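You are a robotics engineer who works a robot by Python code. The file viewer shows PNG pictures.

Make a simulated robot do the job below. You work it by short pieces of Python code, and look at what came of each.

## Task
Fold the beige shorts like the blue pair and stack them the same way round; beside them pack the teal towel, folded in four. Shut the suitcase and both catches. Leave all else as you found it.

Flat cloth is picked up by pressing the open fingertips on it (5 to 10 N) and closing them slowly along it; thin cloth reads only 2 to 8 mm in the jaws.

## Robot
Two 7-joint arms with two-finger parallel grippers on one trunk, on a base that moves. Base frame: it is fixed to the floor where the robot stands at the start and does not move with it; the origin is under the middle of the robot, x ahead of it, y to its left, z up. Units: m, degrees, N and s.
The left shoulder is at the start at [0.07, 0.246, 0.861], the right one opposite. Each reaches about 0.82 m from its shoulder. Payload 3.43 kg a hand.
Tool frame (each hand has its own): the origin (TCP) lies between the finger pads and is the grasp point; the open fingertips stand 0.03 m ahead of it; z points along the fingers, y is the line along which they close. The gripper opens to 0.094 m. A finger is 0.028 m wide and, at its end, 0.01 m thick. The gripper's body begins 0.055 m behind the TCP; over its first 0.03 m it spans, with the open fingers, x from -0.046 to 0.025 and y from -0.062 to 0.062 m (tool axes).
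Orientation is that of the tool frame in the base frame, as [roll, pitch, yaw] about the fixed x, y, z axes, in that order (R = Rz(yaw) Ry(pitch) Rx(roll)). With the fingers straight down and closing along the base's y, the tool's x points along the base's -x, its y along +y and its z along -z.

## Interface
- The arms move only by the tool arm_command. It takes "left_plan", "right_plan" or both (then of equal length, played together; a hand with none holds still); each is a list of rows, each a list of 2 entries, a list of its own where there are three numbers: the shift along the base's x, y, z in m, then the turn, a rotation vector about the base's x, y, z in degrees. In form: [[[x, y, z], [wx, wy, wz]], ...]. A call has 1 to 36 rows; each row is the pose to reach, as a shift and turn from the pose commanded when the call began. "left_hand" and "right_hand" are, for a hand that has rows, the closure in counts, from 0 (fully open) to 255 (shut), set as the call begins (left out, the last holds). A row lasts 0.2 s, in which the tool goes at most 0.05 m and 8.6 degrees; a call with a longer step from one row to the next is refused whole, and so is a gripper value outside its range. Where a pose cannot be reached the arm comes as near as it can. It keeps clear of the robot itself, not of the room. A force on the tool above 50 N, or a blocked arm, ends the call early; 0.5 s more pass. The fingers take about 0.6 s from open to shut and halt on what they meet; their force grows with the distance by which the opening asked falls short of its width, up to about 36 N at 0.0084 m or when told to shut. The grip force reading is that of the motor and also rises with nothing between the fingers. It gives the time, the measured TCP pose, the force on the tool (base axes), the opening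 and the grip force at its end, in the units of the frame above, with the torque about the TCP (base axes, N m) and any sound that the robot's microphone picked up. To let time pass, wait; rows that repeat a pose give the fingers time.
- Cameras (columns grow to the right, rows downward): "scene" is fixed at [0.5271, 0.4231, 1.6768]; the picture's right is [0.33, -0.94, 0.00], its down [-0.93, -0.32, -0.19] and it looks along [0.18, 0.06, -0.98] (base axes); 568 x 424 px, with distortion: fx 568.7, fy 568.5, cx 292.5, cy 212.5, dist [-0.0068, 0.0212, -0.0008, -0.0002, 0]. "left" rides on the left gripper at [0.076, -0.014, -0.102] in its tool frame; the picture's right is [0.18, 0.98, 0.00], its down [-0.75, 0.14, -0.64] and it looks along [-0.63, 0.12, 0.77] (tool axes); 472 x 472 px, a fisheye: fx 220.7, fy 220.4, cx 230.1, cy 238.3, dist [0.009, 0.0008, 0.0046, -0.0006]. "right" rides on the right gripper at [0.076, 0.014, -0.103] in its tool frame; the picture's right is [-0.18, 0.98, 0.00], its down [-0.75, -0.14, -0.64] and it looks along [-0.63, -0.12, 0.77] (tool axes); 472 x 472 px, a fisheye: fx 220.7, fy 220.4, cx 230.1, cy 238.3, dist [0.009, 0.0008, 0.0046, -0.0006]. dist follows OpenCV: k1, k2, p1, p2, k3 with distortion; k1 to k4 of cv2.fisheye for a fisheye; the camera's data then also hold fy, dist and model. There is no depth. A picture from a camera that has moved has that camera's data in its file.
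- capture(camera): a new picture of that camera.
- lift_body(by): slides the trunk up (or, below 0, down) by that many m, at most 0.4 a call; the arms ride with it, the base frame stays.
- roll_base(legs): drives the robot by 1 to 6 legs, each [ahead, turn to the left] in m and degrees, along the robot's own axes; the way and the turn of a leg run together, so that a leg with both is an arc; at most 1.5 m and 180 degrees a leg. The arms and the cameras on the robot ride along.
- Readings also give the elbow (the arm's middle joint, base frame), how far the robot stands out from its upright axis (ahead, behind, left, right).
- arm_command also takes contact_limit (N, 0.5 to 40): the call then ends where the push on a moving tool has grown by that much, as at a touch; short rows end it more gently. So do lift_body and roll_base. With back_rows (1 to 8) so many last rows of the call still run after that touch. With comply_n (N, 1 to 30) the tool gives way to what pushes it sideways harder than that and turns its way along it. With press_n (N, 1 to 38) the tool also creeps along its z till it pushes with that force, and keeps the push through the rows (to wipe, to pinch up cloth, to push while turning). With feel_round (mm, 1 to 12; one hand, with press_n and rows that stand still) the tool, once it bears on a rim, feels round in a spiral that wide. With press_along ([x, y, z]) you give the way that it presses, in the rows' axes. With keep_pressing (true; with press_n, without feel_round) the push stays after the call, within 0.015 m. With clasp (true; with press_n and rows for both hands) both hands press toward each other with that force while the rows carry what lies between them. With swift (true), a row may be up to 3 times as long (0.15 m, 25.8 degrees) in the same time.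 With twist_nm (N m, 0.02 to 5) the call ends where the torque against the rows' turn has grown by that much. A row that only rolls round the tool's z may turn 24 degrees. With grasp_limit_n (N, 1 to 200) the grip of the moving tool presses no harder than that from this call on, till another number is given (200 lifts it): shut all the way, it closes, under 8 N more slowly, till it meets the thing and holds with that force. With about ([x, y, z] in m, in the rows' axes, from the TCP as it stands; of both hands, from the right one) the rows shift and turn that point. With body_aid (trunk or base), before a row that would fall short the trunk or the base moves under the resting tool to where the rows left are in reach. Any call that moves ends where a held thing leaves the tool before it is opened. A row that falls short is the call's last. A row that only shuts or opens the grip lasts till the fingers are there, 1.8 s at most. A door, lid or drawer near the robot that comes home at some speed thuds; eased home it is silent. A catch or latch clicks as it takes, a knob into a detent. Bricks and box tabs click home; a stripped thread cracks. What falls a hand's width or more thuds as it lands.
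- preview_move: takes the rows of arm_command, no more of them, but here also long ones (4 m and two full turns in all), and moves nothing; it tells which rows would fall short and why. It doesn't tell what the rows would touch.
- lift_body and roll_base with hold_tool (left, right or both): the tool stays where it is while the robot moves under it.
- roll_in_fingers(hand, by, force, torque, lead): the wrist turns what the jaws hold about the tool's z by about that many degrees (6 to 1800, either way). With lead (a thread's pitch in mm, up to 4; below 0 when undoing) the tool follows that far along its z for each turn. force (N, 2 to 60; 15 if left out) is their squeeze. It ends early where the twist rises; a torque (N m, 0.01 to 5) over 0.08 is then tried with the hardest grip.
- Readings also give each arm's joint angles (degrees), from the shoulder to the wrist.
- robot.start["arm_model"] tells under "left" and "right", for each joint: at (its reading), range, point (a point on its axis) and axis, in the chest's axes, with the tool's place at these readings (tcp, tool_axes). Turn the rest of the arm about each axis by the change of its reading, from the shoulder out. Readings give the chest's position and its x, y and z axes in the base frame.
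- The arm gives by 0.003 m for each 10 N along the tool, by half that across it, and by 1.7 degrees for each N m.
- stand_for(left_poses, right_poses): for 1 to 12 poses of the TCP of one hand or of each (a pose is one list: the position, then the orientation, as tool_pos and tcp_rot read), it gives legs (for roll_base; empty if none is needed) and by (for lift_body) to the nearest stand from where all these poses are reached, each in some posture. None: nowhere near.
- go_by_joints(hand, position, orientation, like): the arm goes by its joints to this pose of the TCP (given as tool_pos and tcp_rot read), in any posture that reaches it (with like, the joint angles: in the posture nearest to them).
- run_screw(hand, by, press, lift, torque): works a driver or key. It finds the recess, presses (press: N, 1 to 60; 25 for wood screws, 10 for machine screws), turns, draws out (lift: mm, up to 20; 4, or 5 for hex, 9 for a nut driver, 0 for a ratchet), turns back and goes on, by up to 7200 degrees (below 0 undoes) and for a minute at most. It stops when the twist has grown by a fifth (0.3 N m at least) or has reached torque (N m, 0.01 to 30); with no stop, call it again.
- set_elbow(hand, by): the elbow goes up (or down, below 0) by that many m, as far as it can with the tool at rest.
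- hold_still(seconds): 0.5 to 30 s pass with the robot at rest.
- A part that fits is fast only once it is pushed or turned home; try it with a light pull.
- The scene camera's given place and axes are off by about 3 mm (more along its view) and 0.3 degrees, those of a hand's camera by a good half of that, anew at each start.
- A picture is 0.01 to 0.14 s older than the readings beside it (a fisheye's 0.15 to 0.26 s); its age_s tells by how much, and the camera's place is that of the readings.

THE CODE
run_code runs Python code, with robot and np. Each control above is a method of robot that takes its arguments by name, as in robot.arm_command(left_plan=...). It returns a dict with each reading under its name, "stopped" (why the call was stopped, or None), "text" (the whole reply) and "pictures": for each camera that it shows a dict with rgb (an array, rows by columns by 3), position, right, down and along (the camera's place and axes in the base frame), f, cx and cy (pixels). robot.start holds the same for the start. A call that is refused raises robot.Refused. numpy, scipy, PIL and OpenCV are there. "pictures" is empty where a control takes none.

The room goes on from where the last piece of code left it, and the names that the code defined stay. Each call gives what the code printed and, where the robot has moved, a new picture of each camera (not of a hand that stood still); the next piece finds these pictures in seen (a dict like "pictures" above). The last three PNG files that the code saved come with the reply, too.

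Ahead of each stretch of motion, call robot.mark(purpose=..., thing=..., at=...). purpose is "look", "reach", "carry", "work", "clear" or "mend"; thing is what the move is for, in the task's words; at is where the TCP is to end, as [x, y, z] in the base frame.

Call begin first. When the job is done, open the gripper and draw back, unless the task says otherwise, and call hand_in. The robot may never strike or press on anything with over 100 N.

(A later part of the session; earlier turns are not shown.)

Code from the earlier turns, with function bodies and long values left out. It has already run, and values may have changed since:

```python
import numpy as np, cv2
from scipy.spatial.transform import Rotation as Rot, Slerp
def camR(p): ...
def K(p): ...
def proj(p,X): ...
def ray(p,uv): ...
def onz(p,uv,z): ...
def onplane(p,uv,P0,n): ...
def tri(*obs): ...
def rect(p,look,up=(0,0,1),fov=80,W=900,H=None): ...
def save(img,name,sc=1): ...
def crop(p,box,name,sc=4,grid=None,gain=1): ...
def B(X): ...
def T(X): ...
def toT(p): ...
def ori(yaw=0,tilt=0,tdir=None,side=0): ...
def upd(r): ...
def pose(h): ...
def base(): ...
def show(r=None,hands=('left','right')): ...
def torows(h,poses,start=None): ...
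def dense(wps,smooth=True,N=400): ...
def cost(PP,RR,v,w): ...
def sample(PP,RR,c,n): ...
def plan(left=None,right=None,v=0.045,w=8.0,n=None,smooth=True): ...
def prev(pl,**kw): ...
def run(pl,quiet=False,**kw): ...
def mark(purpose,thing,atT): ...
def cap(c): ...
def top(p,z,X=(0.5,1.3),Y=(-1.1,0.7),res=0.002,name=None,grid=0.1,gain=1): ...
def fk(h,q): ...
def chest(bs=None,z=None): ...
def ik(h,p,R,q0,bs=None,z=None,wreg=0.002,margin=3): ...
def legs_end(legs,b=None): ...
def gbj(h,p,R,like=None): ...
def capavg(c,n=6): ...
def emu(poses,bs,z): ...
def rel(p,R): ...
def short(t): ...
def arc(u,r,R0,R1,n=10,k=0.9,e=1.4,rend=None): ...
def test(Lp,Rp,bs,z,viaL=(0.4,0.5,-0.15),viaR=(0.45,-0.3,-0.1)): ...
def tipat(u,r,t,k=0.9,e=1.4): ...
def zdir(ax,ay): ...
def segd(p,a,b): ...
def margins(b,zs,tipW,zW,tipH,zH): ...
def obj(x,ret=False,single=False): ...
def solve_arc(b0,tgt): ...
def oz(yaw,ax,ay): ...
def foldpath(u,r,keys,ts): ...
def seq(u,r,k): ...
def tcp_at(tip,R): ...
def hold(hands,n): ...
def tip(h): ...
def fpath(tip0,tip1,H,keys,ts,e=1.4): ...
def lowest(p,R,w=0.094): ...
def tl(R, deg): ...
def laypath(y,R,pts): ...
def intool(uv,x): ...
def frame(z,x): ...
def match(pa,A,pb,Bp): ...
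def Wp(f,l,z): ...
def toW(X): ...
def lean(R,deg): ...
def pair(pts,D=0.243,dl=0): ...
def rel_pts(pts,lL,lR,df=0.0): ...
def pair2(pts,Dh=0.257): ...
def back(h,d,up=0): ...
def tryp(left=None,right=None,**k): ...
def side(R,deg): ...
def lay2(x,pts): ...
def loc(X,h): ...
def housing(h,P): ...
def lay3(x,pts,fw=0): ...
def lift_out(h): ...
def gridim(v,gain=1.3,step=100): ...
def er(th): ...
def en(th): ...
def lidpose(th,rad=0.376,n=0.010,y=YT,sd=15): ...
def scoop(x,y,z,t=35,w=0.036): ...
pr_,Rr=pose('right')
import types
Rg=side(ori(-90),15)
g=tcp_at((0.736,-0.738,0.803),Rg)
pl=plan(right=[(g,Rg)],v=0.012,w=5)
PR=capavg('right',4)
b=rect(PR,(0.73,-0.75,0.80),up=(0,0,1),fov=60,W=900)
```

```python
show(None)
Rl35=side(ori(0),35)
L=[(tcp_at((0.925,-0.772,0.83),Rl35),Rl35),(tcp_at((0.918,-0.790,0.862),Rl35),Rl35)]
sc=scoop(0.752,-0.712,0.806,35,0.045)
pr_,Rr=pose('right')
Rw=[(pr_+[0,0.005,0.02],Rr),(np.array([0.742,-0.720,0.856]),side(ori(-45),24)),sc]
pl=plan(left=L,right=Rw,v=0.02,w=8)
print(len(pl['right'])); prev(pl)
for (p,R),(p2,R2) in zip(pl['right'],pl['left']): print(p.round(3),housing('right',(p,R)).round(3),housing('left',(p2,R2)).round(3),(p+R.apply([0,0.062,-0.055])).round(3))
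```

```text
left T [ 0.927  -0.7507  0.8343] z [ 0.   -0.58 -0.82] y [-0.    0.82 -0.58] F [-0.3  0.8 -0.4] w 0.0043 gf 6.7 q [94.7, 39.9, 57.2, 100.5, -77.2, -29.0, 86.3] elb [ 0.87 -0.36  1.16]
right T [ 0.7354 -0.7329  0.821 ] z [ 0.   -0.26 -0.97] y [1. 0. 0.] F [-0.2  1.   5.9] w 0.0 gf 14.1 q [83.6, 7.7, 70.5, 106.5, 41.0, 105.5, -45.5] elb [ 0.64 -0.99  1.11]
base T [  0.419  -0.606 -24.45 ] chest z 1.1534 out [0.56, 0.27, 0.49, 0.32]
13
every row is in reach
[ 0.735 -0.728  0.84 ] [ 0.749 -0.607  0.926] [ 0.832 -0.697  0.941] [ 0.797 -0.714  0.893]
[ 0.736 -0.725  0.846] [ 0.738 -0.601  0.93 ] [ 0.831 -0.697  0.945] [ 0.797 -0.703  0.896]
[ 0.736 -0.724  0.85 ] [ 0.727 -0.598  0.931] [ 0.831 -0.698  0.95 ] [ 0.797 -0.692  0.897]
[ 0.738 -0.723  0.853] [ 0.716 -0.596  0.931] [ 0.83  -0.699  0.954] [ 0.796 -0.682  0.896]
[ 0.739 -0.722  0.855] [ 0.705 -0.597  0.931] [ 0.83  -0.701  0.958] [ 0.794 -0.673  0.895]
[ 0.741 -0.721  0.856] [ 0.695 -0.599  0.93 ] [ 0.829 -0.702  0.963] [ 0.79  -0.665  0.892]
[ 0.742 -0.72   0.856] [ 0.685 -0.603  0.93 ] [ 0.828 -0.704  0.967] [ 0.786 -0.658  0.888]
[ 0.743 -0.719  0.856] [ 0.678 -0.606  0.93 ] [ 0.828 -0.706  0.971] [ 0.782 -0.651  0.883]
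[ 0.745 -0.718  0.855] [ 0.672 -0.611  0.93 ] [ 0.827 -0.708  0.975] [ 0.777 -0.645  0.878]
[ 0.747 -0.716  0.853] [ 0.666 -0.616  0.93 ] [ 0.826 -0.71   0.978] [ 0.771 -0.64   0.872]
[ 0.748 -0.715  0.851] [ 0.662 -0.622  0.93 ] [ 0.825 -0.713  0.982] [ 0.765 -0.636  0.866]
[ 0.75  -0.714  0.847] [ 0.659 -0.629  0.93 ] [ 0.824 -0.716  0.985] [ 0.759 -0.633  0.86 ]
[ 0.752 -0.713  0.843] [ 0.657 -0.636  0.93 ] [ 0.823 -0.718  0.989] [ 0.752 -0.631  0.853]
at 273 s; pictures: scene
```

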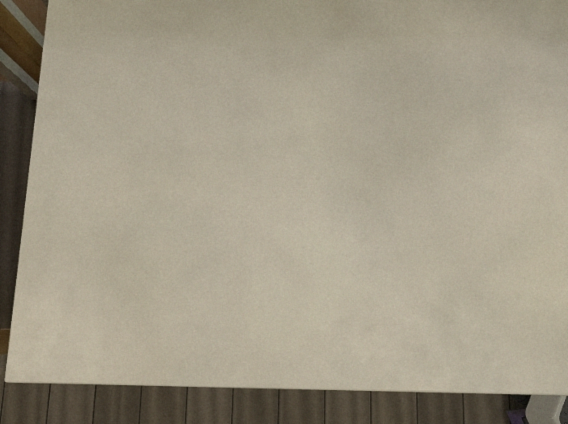

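```python
mark('mend','teal towel',L[-1][0])
pl=plan(left=L,right=[(pr_+[0,0.005,0.018],Rr),(np.array([0.738,-0.722,0.852]),side(ori(-70),20))],v=0.012,w=5)
r=run(pl,right_hand=133,left_hand=255,grasp_limit_n=200)
PL=capavg('left',4); PR=capavg('right',4)
b=rect(PR,(0.80,-0.75,0.80),up=(0,0,1),fov=95,W=1100,H=700); b['rgb']=np.clip(b['rgb']*1.4,0,255).astype(np.uint8); save(b,'b.png')
top(PL,0.797,X=(0.64,1.02),Y=(-0.95,-0.6),res=0.0005,name='a.png',grid=0.05,gain=1.2)
```

```text
t 274.3 stopped: None
  | left joints allow a turn about the tool's z of: [270.0, -190.0]
  | right joints allow a turn about the tool's z of: [290.0, -110.0]
  | stops so far: 1, the hardest at 67 N
left T [ 0.9179 -0.7732  0.8867] z [ 0.   -0.57 -0.82] y [-0.    0.82 -0.57] F [-0.3  0.1 -1.6] w 0.004 gf 6.2 q [101.2, 38.1, 58.6, 103.4, -73.9, -34.4, 92.7] elb [ 0.87 -0.36  1.19]
right T [ 0.7388 -0.7223  0.8493] z [-0.   -0.34 -0.94] y [ 0.94  0.32 -0.12] F [-0.  -1.   0.2] w 0.0446 gf 0.0 q [91.1, 1.4, 68.8, 104.7, 47.6, 107.9, -64.5] elb [ 0.65 -0.96  1.15]
base T [  0.419  -0.606 -24.45 ] chest z 1.1535 out [0.56, 0.27, 0.48, 0.31]
at 274 s; pictures: scene, right, left, b.png, a.png
```

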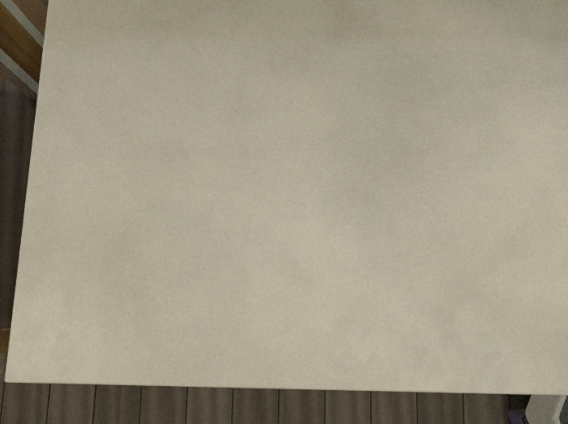

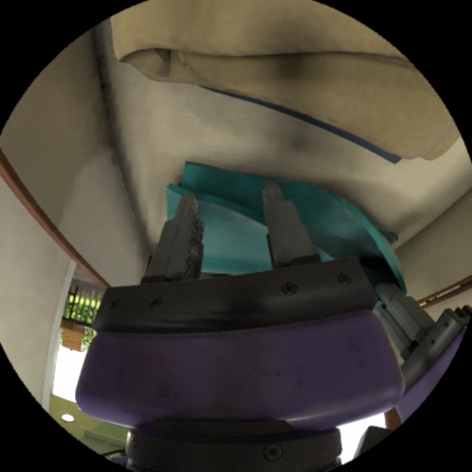

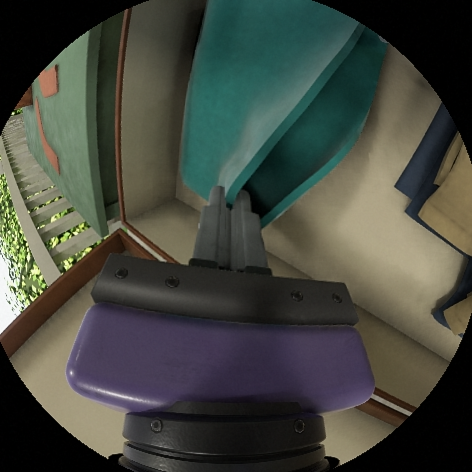

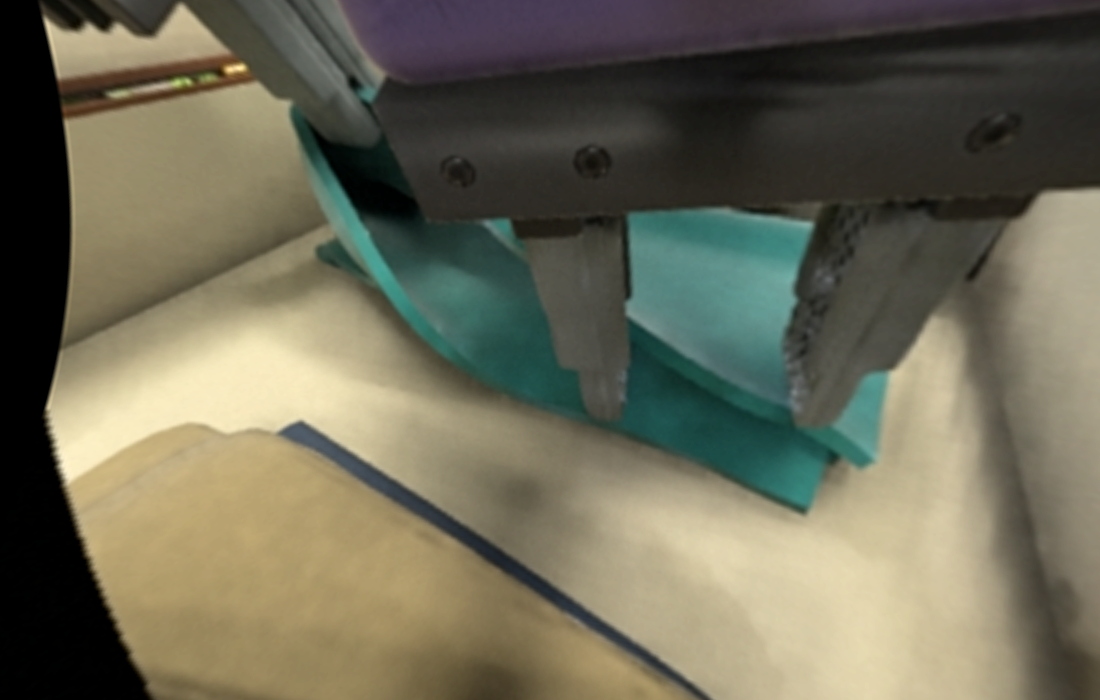

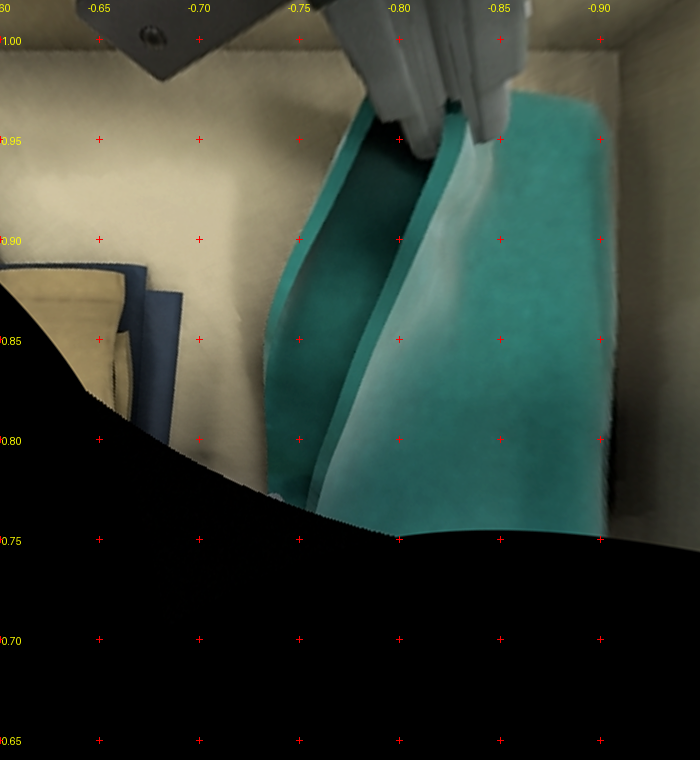

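```python
vb=rect(PR,(0.80,-0.75,0.80),up=(0,0,1),fov=95,W=1100,H=700)
eR=[(293,112),(305,160),(330,215),(365,270),(405,320),(450,360),(500,392),(560,412),(630,436),(720,475),(806,512)]
# left top view px -> world on z=0.797
eLw=[(368,95),(335,165),(300,235),(275,295),(265,350),(266,420),(270,490)]
W_=[np.array([1.02-v*0.0005,-0.6-u*0.0005,0.797]) for u,v in eLw]
Wd=np.array([np.interp(np.linspace(0,6,200),np.arange(7),[w[i] for w in W_]) for i in range(3)]).T
for uv in eR:
    best=None
    for w in Wd:
        X,e=tri((vb,uv),(PL,proj(PL,w)))
        d=np.linalg.norm(np.cross(X-vb['position'],ray(vb,uv)))
        if best is None or d<best[0]: best=(d,X)
    print(uv,best[1],round(best[0],4),onz(vb,uv,0.788).round(3))
```

```text
(293, 112) [ 0.9215 -0.7597  0.8701] 0.0019 [ 1.25  -0.997  0.788]
(305, 160) [ 0.9372 -0.7682  0.8466] 0.0002 [ 1.106 -0.89   0.788]
(330, 215) [ 0.9203 -0.7601  0.8267] 0.0001 [ 1.001 -0.82   0.788]
(365, 270) [ 0.8843 -0.7426  0.8163] 0.0001 [ 0.927 -0.777  0.788]
(405, 320) [ 0.8582 -0.7346  0.8042] 0.0001 [ 0.877 -0.751  0.788]
(450, 360) [ 0.836  -0.7328  0.7933] 0.0 [ 0.841 -0.738  0.788]
(500, 392) [ 0.8133 -0.7334  0.7855] 0.0001 [ 0.812 -0.731  0.788]
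(560, 412) [ 0.7875 -0.7346  0.7857] 0.0002 [ 0.786 -0.733  0.788]
(630, 436) [ 0.7647 -0.7383  0.7793] 0.0043 [ 0.759 -0.734  0.788]
(720, 475) [ 0.7437 -0.7439  0.7607] 0.0183 [ 0.728 -0.732  0.788]
(806, 512) [ 0.7265 -0.7437  0.7551] 0.0316 [ 0.702 -0.731  0.788]
at 274 s; pictures: none, as the robot has not moved
```

```python
R15=side(ori(0),12)
L=[(tcp_at((0.905,-0.815,0.880),side(ori(0),24)),side(ori(0),24)),(tcp_at((0.890,-0.842,0.893),R15),R15)]
sc=scoop(0.79,-0.712,0.803,35,0.045)
pl=plan(left=L,right=[(np.array([0.765,-0.716,0.852]),side(ori(-35),28)),sc],v=0.012,w=7)
print(len(pl['right'])); r=prev(pl)
if 'every row is in reach' in r['text']:
    mark('mend','teal towel',L[-1][0])
    r=run(pl)
    PL=capavg('left',4); PR=capavg('right',4)
    vb=rect(PR,(0.80,-0.75,0.80),up=(0,0,1),fov=95,W=1100,H=700); vb['rgb']=np.clip(vb['rgb']*1.4,0,255).astype(np.uint8); save(vb,'b.png')
    top(PL,0.790,X=(0.64,1.02),Y=(-0.95,-0.6),res=0.0005,name='a.png',grid=0.05,gain=1.2)
```

```text
11
every row is in reach
t 277.1 stopped: None
  | left joints allow a turn about the tool's z of: [290.0, -110.0]
  | right joints allow a turn about the tool's z of: [360.0, -30.0]
  | stops so far: 1, the hardest at 67 N
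left T [ 0.8896 -0.8359  0.9219] z [ 0.   -0.21 -0.98] y [ 0.    0.98 -0.21] F [ 0.1  0.8 -0.1] w 0.004 gf 6.7 q [108.7, 13.3, 59.6, 86.8, -50.9, -63.9, 105.4] elb [ 0.85 -0.49  1.23]
right T [ 0.7897 -0.7136  0.8406] z [ 0.   -0.57 -0.82] y [ 0.01  0.82 -0.57] F [ 0.2 -0.8  0.9] w 0.0446 gf 0.0 q [100.3, -19.7, 55.8, 83.5, 61.6, 106.6, -139.3] elb [ 0.67 -0.86  1.18]
base T [  0.419  -0.606 -24.45 ] chest z 1.1526 out [0.57, 0.27, 0.36, 0.32]
at 277 s; pictures: scene, right, left, b.png, a.png
```

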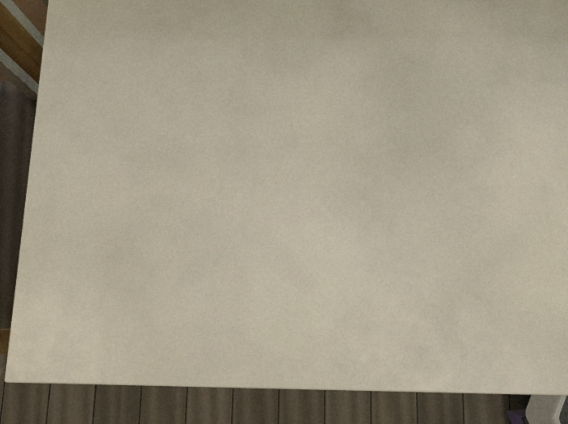

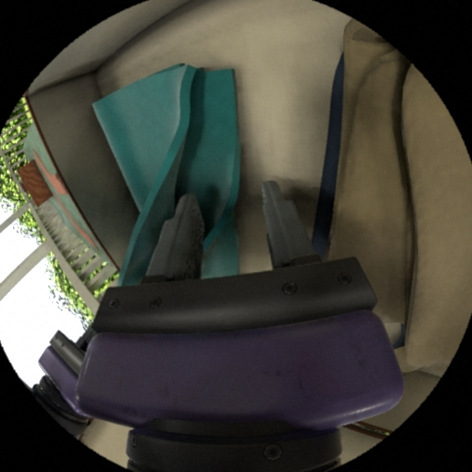

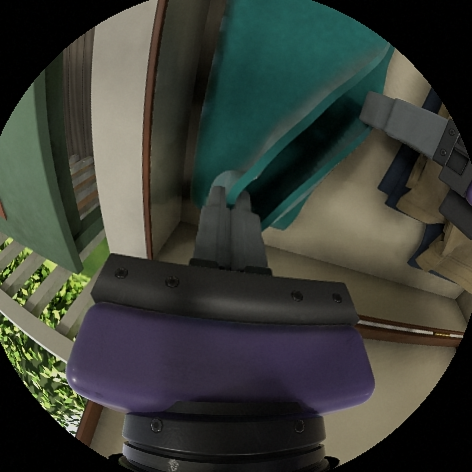

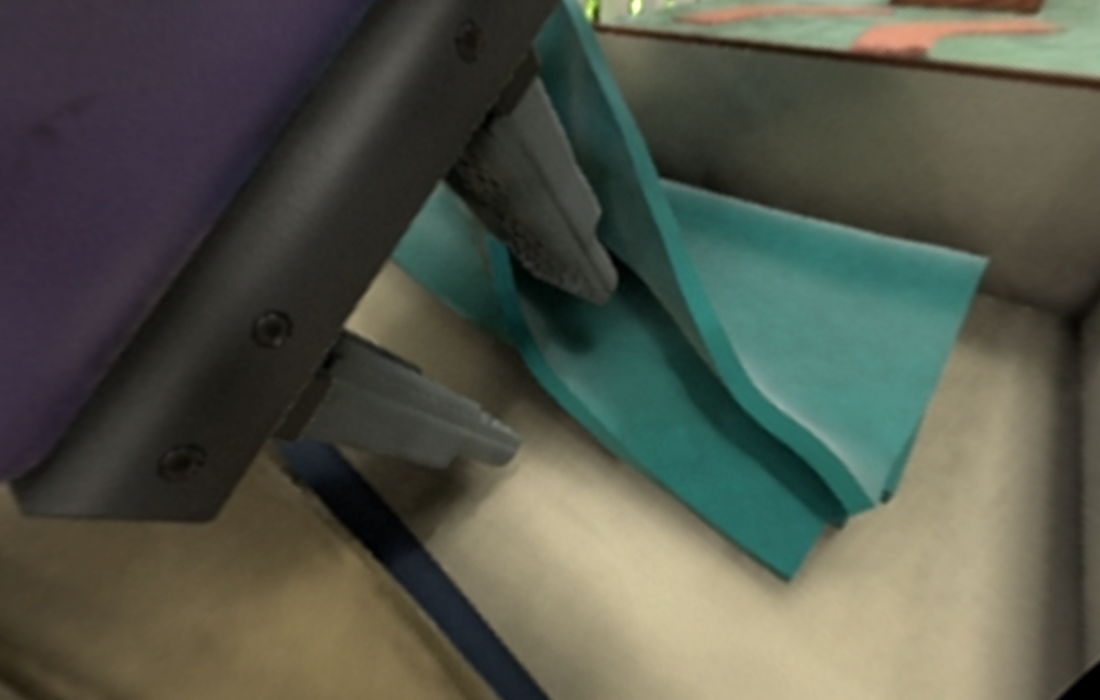

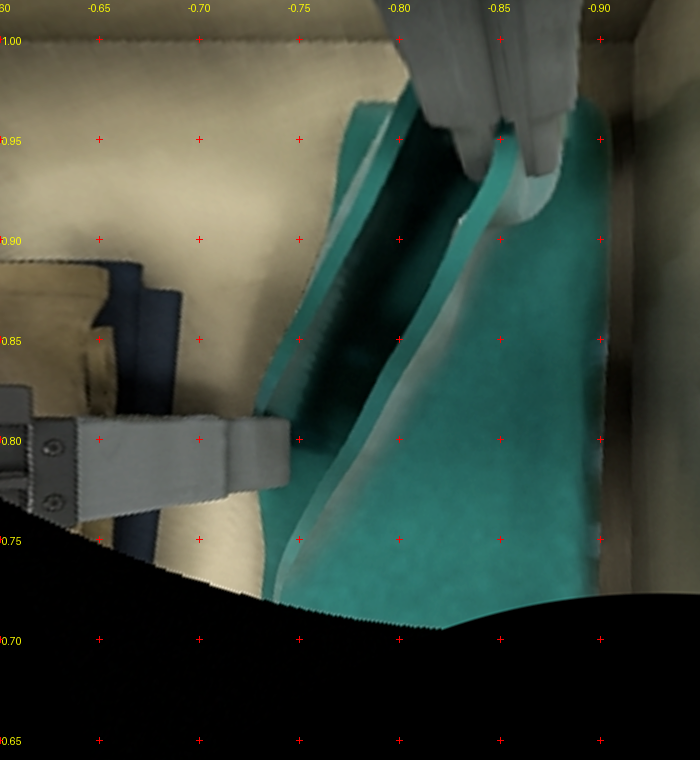

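```python
def curve3(eR,eLw,zt):
    W_=[np.array([1.02-v*0.0005,-0.6-u*0.0005,zt]) for u,v in eLw]; n=len(W_)
    Wd=np.array([np.interp(np.linspace(0,n-1,300),np.arange(n),[w[i] for w in W_]) for i in range(3)]).T
    for uv in eR:
        best=None
        for w in Wd:
            X,e=tri((vb,uv),(PL,proj(PL,w)))
            d=np.linalg.norm(np.cross(X-vb['position'],ray(vb,uv)))
            if best is None or d<best[0]: best=(d,X)
        print(uv,best[1],round(best[0],4),onz(vb,uv,0.789).round(3))
print('T2'); curve3([(495,245),(503,290),(520,340),(550,385),(590,425),(640,465),(720,525),(790,578)],[(415,85),(385,140),(350,200),(315,280),(285,350),(262,410),(258,490),(264,560),(265,595)],0.79)
print('T1'); curve3([(575,10),(620,110),(660,200),(700,300),(740,390),(790,435),(835,470),(865,510)],[(508,140),(480,200),(440,275),(400,350),(360,425),(320,495),(290,550),(277,595)],0.79)
print('B2 edge',[onz(vb,uv,0.792).round(3) for uv in [(395,260),(450,300),(510,340)]])
```

```text
T2
(495, 245) [ 0.8266 -0.7528  0.8317] 0.0 [ 0.884 -0.809  0.789]
(503, 290) [ 0.8161 -0.7446  0.8216] 0.0001 [ 0.852 -0.78   0.789]
(520, 340) [ 0.804  -0.7387  0.8097] 0.0001 [ 0.821 -0.758  0.789]
(550, 385) [ 0.7875 -0.7345  0.8019] 0.0001 [ 0.796 -0.745  0.789]
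(590, 425) [ 0.77   -0.7324  0.7967] 0.0001 [ 0.774 -0.738  0.789]
(640, 465) [ 0.7509 -0.7321  0.7925] 0.0002 [ 0.752 -0.735  0.789]
(720, 525) [ 0.7244 -0.7316  0.7878] 0.0 [ 0.724 -0.731  0.789]
(790, 578) [ 0.7109 -0.7301  0.7807] 0.0079 [ 0.704 -0.728  0.789]
T1
(575, 10) [ 0.8433 -0.8186  0.8929] 0.0 [ 1.427 -1.613  0.789]
(620, 110) [ 0.8063 -0.7945  0.8701] 0.0 [ 0.97  -1.063  0.789]
(660, 200) [ 0.7783 -0.7755  0.8533] 0.0001 [ 0.844 -0.912  0.789]
(700, 300) [ 0.7542 -0.7601  0.8358] 0.0001 [ 0.778 -0.829  0.789]
(740, 390) [ 0.7344 -0.7501  0.8203] 0.0 [ 0.741 -0.785  0.789]
(790, 435) [ 0.7247 -0.748   0.8119] 0.0063 [ 0.72  -0.775  0.789]
(835, 470) [ 0.717  -0.7462  0.807 ] 0.0116 [ 0.705 -0.77   0.789]
(865, 510) [ 0.7107 -0.7434  0.8006] 0.0151 [ 0.694 -0.761  0.789]
B2 edge [array([ 0.907, -0.763,  0.792]), array([ 0.861, -0.757,  0.792]), array([ 0.822, -0.752,  0.792])]
at 277 s; pictures: none, as the robot has not moved
```

```python
def sc94(x,y,z,w=0.094): return scoop(x,y,z,35,w)
wps=[sc94(0.792,-0.700,0.826),sc94(0.797,-0.722,0.830),sc94(0.80,-0.728,0.815),sc94(0.80,-0.729,0.798),sc94(0.80,-0.738,0.7955),sc94(0.80,-0.752,0.798)]
pl=plan(right=wps,v=0.012,w=7)
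print(len(pl['right'])); r=prev(pl)
for p,R in pl['right']: print(p.round(3),(p+R.apply([0,0.047,0.03])).round(3),(p+R.apply([0,-0.047,0.03])).round(3))
```

```text
10
every row is in reach
[ 0.79  -0.714  0.853] [ 0.79  -0.693  0.801] [ 0.79  -0.77   0.855]
[ 0.79  -0.716  0.864] [ 0.791 -0.694  0.813] [ 0.79  -0.771  0.867]
[ 0.792 -0.72   0.876] [ 0.792 -0.698  0.824] [ 0.791 -0.775  0.878]
[ 0.794 -0.73   0.88 ] [ 0.794 -0.709  0.829] [ 0.794 -0.786  0.882]
[ 0.796 -0.742  0.881] [ 0.796 -0.72   0.83 ] [ 0.796 -0.797  0.884]
[ 0.799 -0.748  0.873] [ 0.799 -0.727  0.822] [ 0.799 -0.804  0.876]
[ 0.8   -0.75   0.861] [ 0.8   -0.728  0.81 ] [ 0.8   -0.805  0.864]
[ 0.8  -0.75  0.85] [ 0.8   -0.729  0.798] [ 0.8   -0.806  0.852]
[ 0.8   -0.762  0.847] [ 0.8   -0.74   0.796] [ 0.8   -0.817  0.849]
[ 0.8   -0.773  0.85 ] [ 0.8   -0.752  0.798] [ 0.8   -0.829  0.852]
at 277 s; pictures: scene
```

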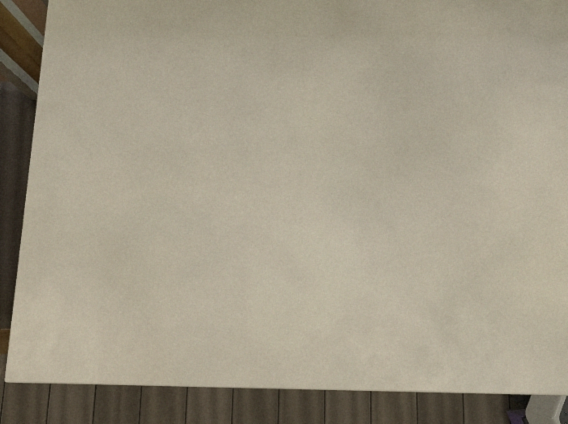

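```python
mark('mend','teal towel',pl['right'][-1][0])
rows=pl['right']
r=run({'right':[rows[1]]},quiet=True)
r=run({'right':rows[2:]},right_hand=0)
PL=capavg('left',4); PR=capavg('right',4)
vb=rect(PR,(0.80,-0.77,0.81),up=(0,0,1),fov=95,W=1100,H=700); vb['rgb']=np.clip(vb['rgb']*1.4,0,255).astype(np.uint8); save(vb,'b.png')
```

```text
t 280.0 stopped: None
  | right joints allow a turn about the tool's z of: [360.0, -30.0]
  | stops so far: 1, the hardest at 67 N
right T [ 0.7999 -0.7732  0.8493] z [-0.   -0.57 -0.82] y [ 0.    0.82 -0.57] F [ 0.6 -0.2  1. ] w 0.094 gf 0.1 q [102.5, -10.3, 54.7, 89.6, 59.6, 104.3, -141.6] elb [ 0.66 -0.9   1.2 ]
base T [  0.419  -0.606 -24.45 ] chest z 1.1535 out [0.57, 0.27, 0.36, 0.31]
at 280 s; pictures: scene, right, b.png
```

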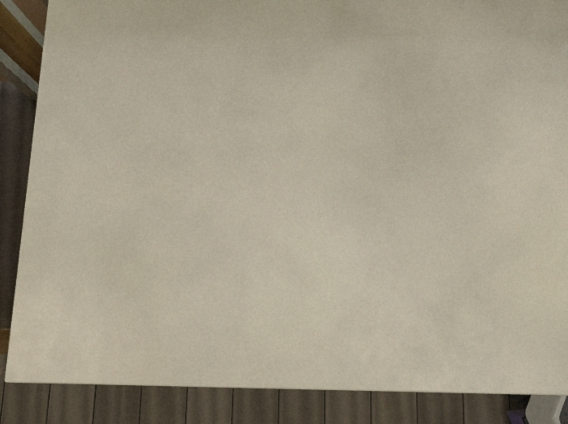

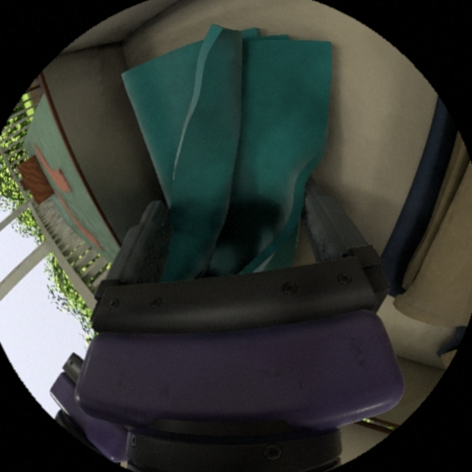

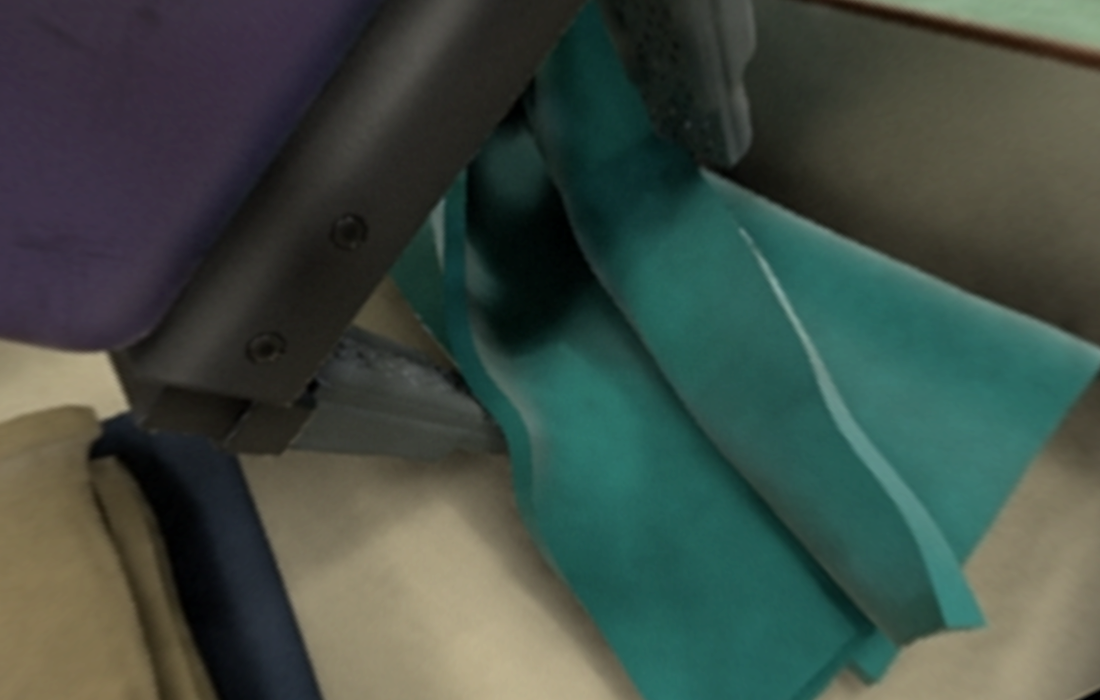

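```python
va=rect(PL,(0.80,-0.80,0.82),up=(1,0,0),fov=80,W=900); va['rgb']=np.clip(va['rgb']*1.3,0,255).astype(np.uint8); save(va,'a.png')
vc=rect(PR,(0.76,-0.79,0.82),up=(1,0,0),fov=100,W=1000); vc['rgb']=np.clip(vc['rgb']*1.6,0,255).astype(np.uint8); save(vc,'c.png')
print(PL['position'],PR['position'])
```

```text
[ 0.8139 -0.8279  1.0246] [ 0.7244 -0.7022  0.9253]
at 280 s; pictures: a.png, c.png
```

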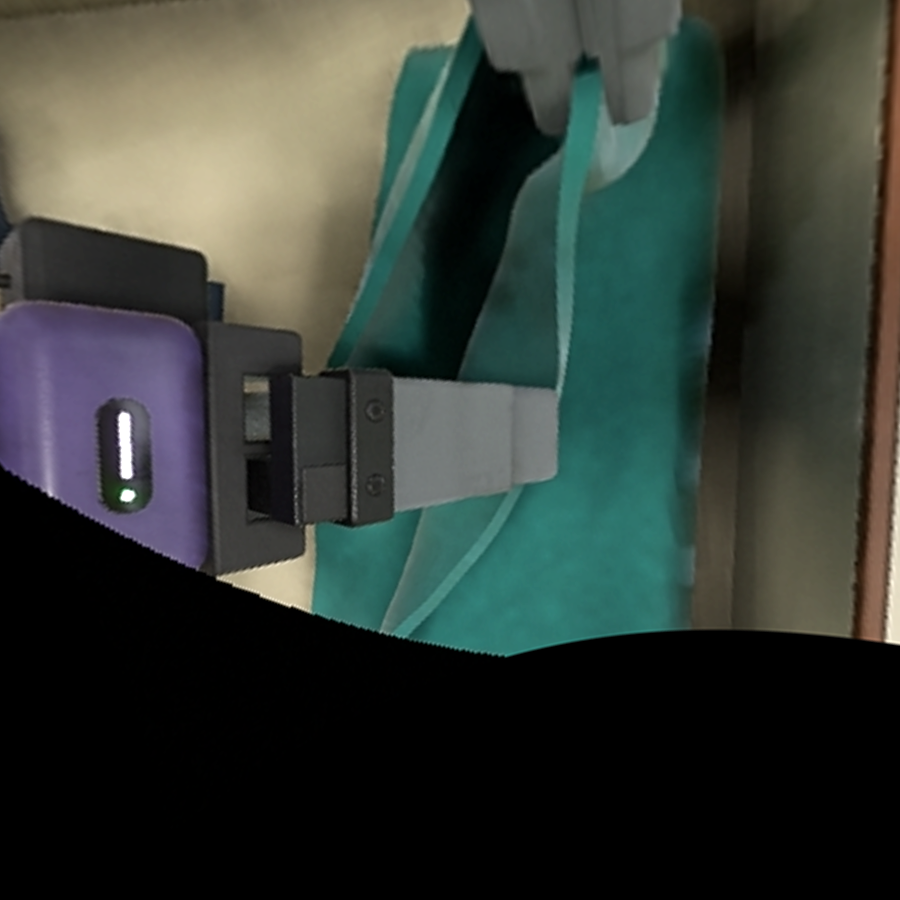

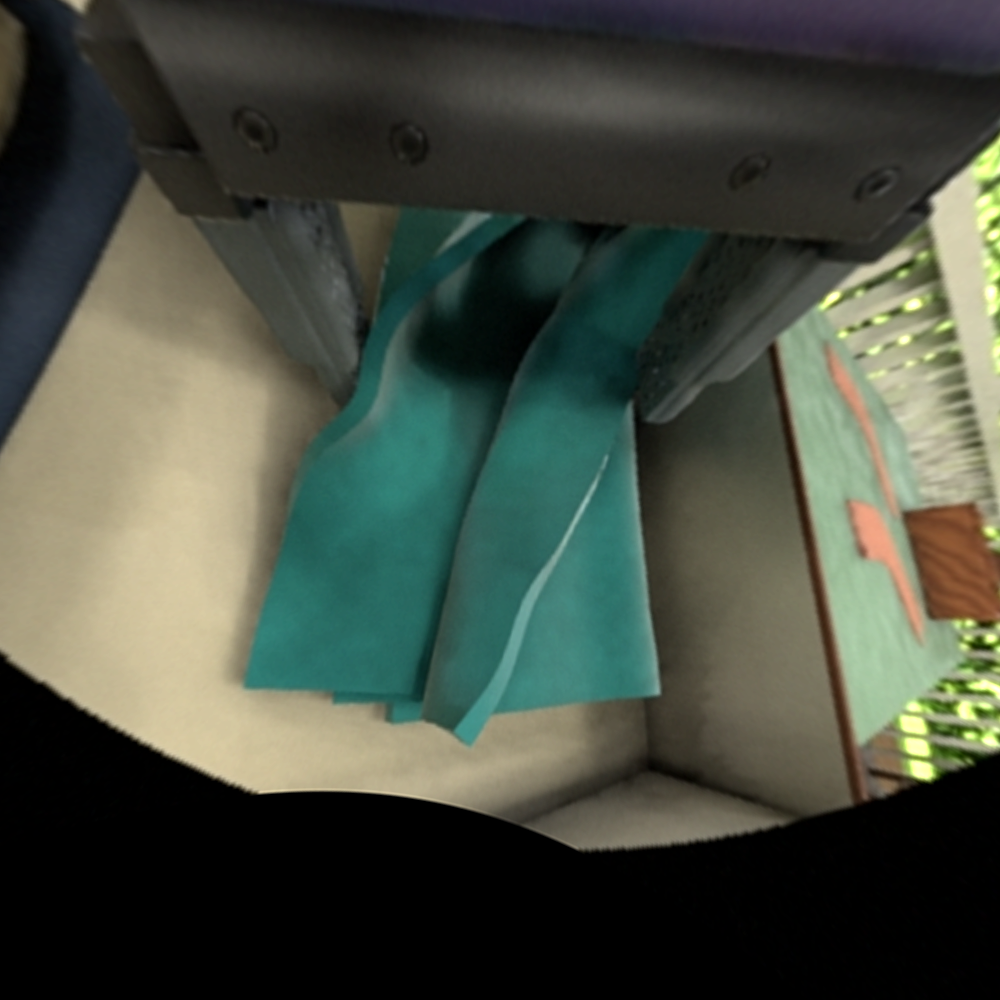

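```python
wps=[sc94(0.79,-0.757,0.800),sc94(0.765,-0.758,0.801),sc94(0.742,-0.756,0.802)]
pl=plan(right=wps,v=0.012,w=7)
mark('mend','teal towel',pl['right'][-1][0])
r=run(pl)
PL=capavg('left',4); PR=capavg('right',4)
va=rect(PL,(0.80,-0.80,0.82),up=(1,0,0),fov=80,W=900); va['rgb']=np.clip(va['rgb']*1.3,0,255).astype(np.uint8); save(va,'a.png')
vc=rect(PR,(0.73,-0.79,0.82),up=(1,0,0),fov=90,W=1000); vc['rgb']=np.clip(vc['rgb']*1.6,0,255).astype(np.uint8); save(vc,'c.png')
```

```text
t 281.7 stopped: None
  | right joints allow a turn about the tool's z of: [350.0, -40.0]
  | stops so far: 1, the hardest at 67 N
right T [ 0.7423 -0.777   0.8538] z [ 0.01 -0.58 -0.82] y [-0.    0.82 -0.58] F [ 1.2 -1.2  0.6] w 0.094 gf 0.1 q [105.0, -6.5, 55.5, 103.7, 58.1, 105.0, -132.6] elb [ 0.66 -0.92  1.21]
base T [  0.419  -0.606 -24.45 ] chest z 1.1535 out [0.57, 0.27, 0.36, 0.31]
at 282 s; pictures: scene, right, a.png, c.png
```

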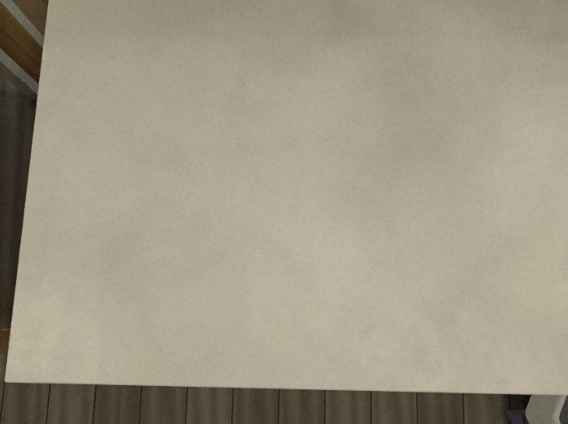

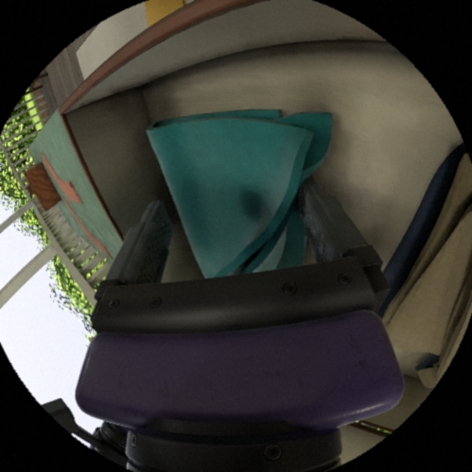

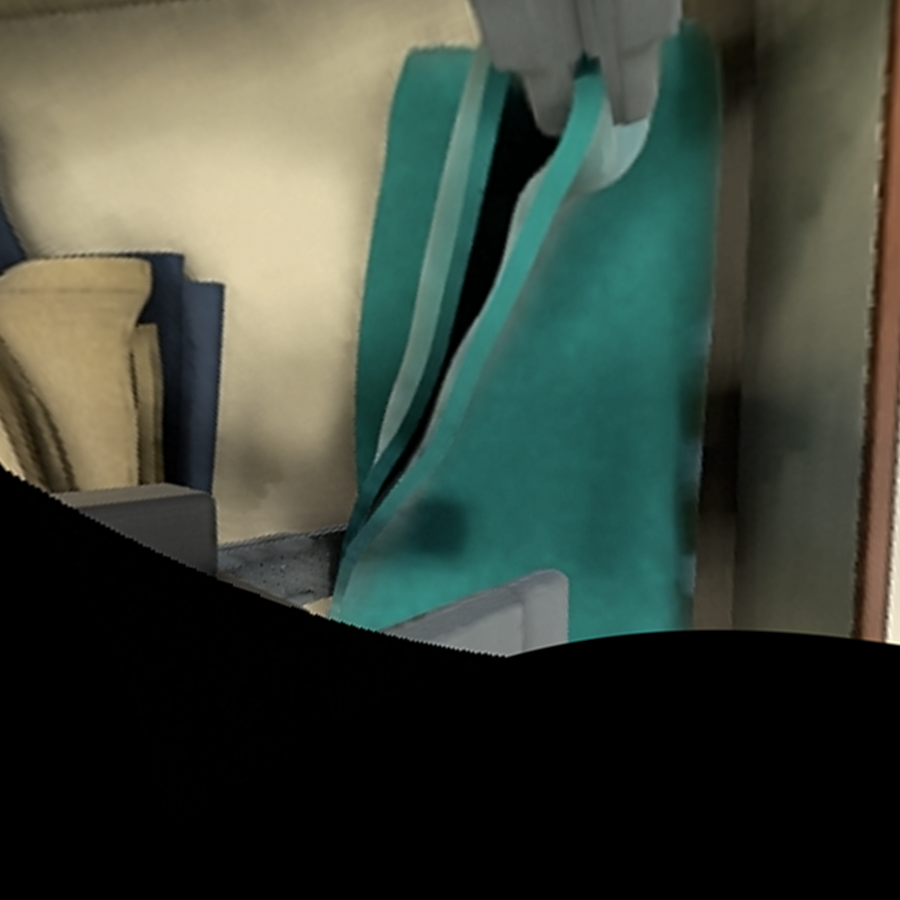

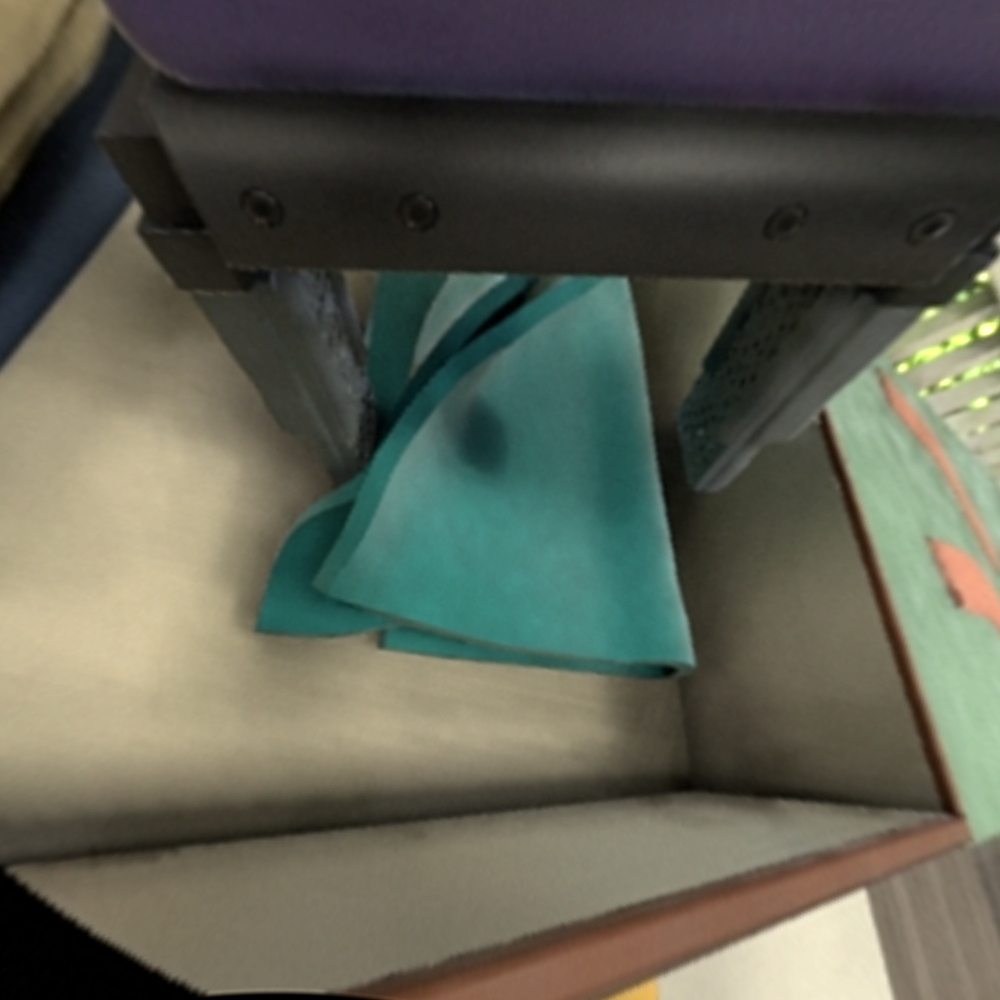

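```python
pr_,Rr=pose('right')
d=np.array([0,0.017,-0.015])
mark('mend','teal towel',pr_+d)
r=run({'right':[(pr_+d*0.5,Rr),(pr_+d,Rr),(pr_+d,Rr),(pr_+d,Rr),(pr_+d,Rr)]},right_hand=255)
print(tip('right'))
PL=capavg('left',4); PR=capavg('right',4)
va=rect(PL,(0.80,-0.80,0.82),up=(1,0,0),fov=80,W=900); va['rgb']=np.clip(va['rgb']*1.3,0,255).astype(np.uint8); save(va,'a.png')
vc=rect(PR,(0.73,-0.78,0.82),up=(1,0,0),fov=70,W=1000); vc['rgb']=np.clip(vc['rgb']*1.6,0,255).astype(np.uint8); save(vc,'c.png')
```

```text
t 283.4 stopped: None
  | left_mean force: [-0.17, 0.69, -0.58]
  | right_mean force: [1.05, -0.23, 1.14]
  | right joints allow a turn about the tool's z of: [350.0, -40.0]
  | stops so far: 1, the hardest at 67 N
right T [ 0.7422 -0.7604  0.8388] z [ 0.   -0.58 -0.81] y [-0.    0.81 -0.58] F [ 0.6 -0.9  1. ] w 0.0065 gf 36.0 q [102.4, -9.9, 55.1, 100.3, 58.0, 105.1, -131.7] elb [ 0.66 -0.91  1.2 ]
base T [  0.419  -0.606 -24.45 ] chest z 1.1535 out [0.57, 0.27, 0.36, 0.31]
[ 0.7423 -0.7778  0.8144]
at 284 s; pictures: scene, right, a.png, c.png
```

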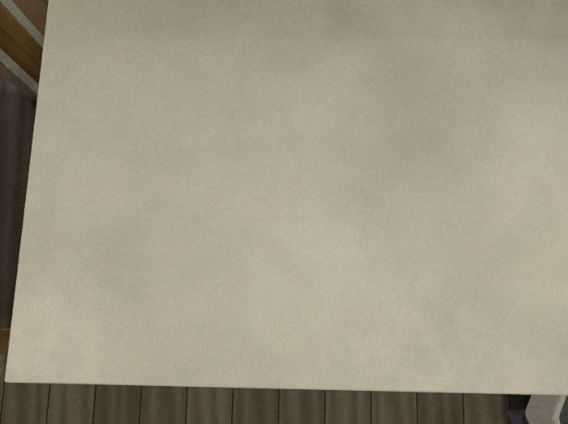

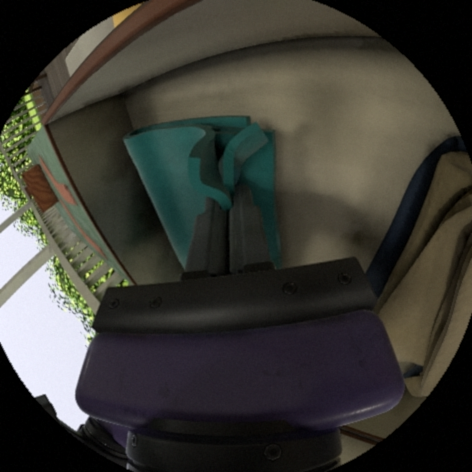

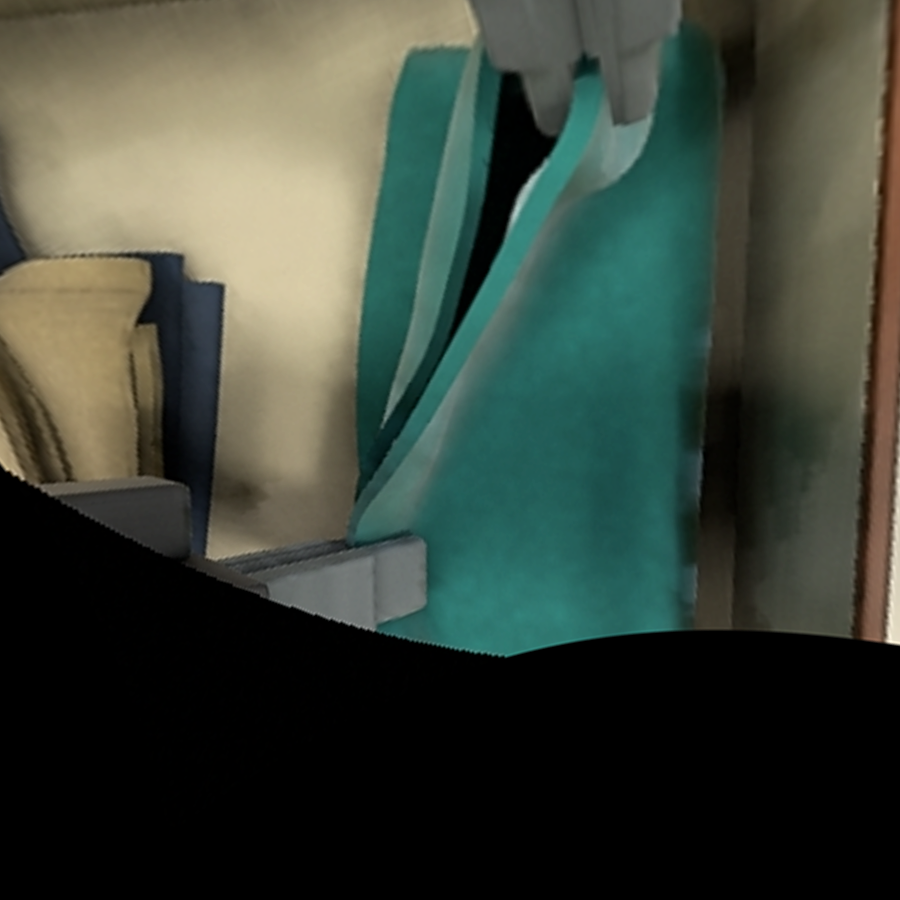

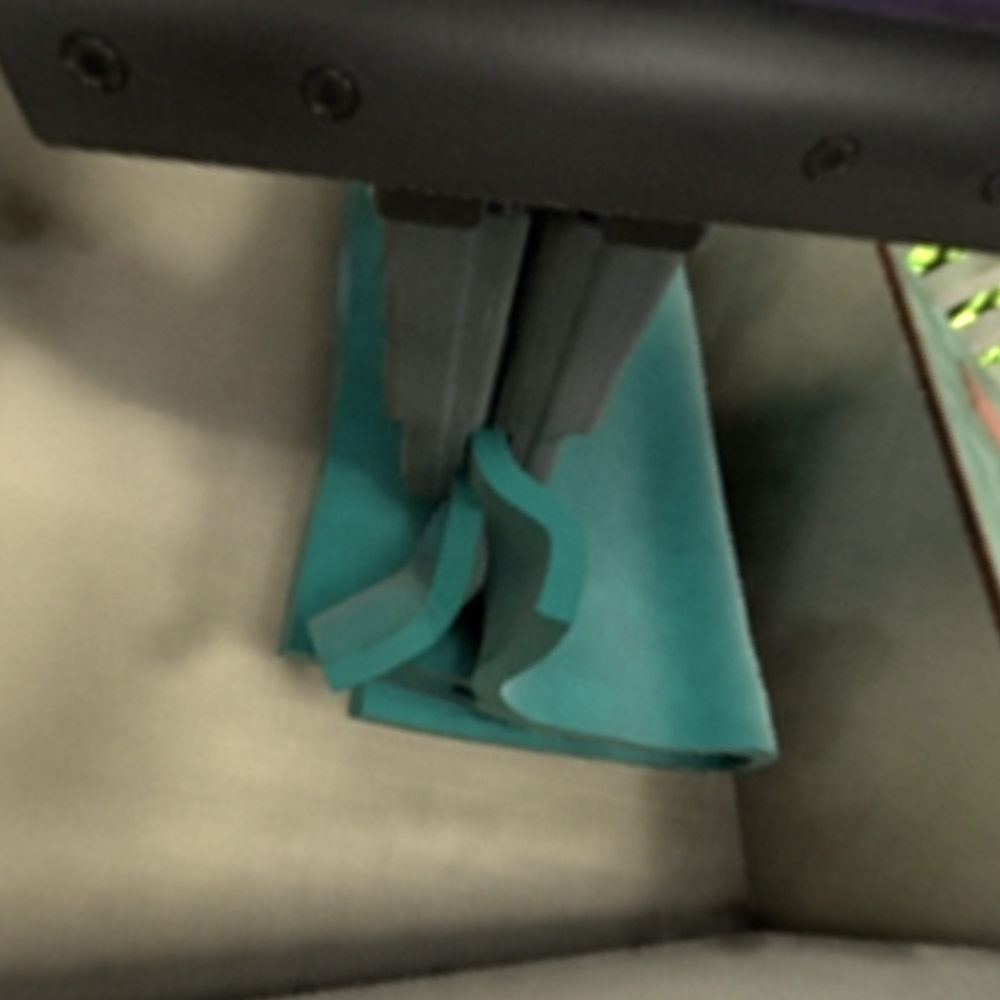

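```python
def tp(x,y,z,t): R=side(ori(0),t); return (tcp_at((x,y,z),R),R)
Rw=[tp(0.742,-0.797,0.858,33),tp(0.742,-0.845,0.905,28),tp(0.742,-0.886,0.922,24),tp(0.742,-0.890,0.897,27)]
Lw=[tp(0.907,-0.843,0.897,16),tp(0.922,-0.857,0.910,21),tp(0.924,-0.888,0.922,24),tp(0.924,-0.892,0.897,27)]
# keep both hands in step: three rows per leg
def steps(h,wps,k=3):
    out=[]; a=pose(h)
    from scipy.interpolate import PchipInterpolator
    P=np.array([a[0]]+[w[0] for w in wps]); Rs=Rot.concatenate([a[1]]+[w[1] for w in wps]); s=np.arange(len(P))
    ss=np.linspace(0,s[-1],k*len(wps)+1)[1:]
    PP=PchipInterpolator(s,P)(ss); RR=Slerp(s,Rs)(ss)
    return [(PP[i],RR[i]) for i in range(len(ss))]
pl={'left':steps('left',Lw),'right':steps('right',Rw)}
r=prev(pl)
print([round(float(np.linalg.norm((a[0]+a[1].apply([0,0,.03]))-(b[0]+b[1].apply([0,0,.03])))),3) for a,b in zip(pl['left'],pl['right'])])
if 'every row is in reach' in r['text']:
    mark('mend','teal towel',Rw[-1][0])
    r=run(pl)
    PL=capavg('left',4); PR=capavg('right',4)
    vc=rect(PR,(0.73,-0.87,0.83),up=(1,0,0),fov=80,W=1000); vc['rgb']=np.clip(vc['rgb']*1.6,0,255).astype(np.uint8); save(vc,'c.png')
    top(PL,0.792,X=(0.64,1.02),Y=(-0.95,-0.6),res=0.0005,name='a.png',grid=0.05,gain=1.2)
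```

```text
every row is in reach
[0.177, 0.176, 0.176, 0.176, 0.179, 0.18, 0.181, 0.182, 0.182, 0.182, 0.182, 0.182]
t 286.7 stopped: None
  | left joints allow a turn about the tool's z of: [270.0, -140.0]
  | right joints allow a turn about the tool's z of: [360.0, -30.0]
  | stops so far: 1, the hardest at 67 N
left T [ 0.9245 -0.8777  0.9235] z [-0.   -0.46 -0.89] y [-0.    0.89 -0.46] F [-0.4  0.2 -0.8] w 0.004 gf 6.1 q [102.0, 15.5, 63.8, 80.6, -56.5, -49.9, 94.5] elb [ 0.86 -0.48  1.2 ]
right T [ 0.7426 -0.8765  0.9241] z [ 0.   -0.45 -0.89] y [ 0.    0.89 -0.45] F [ 0.9 -0.3  0.6] w 0.0065 gf 35.8 q [115.9, 20.6, 56.8, 118.3, 60.0, 100.0, -143.9] elb [ 0.58 -1.04  1.26]
base T [  0.419  -0.606 -24.45 ] chest z 1.1531 out [0.61, 0.27, 0.38, 0.39]
at 287 s; pictures: scene, right, left, c.png, a.png
```

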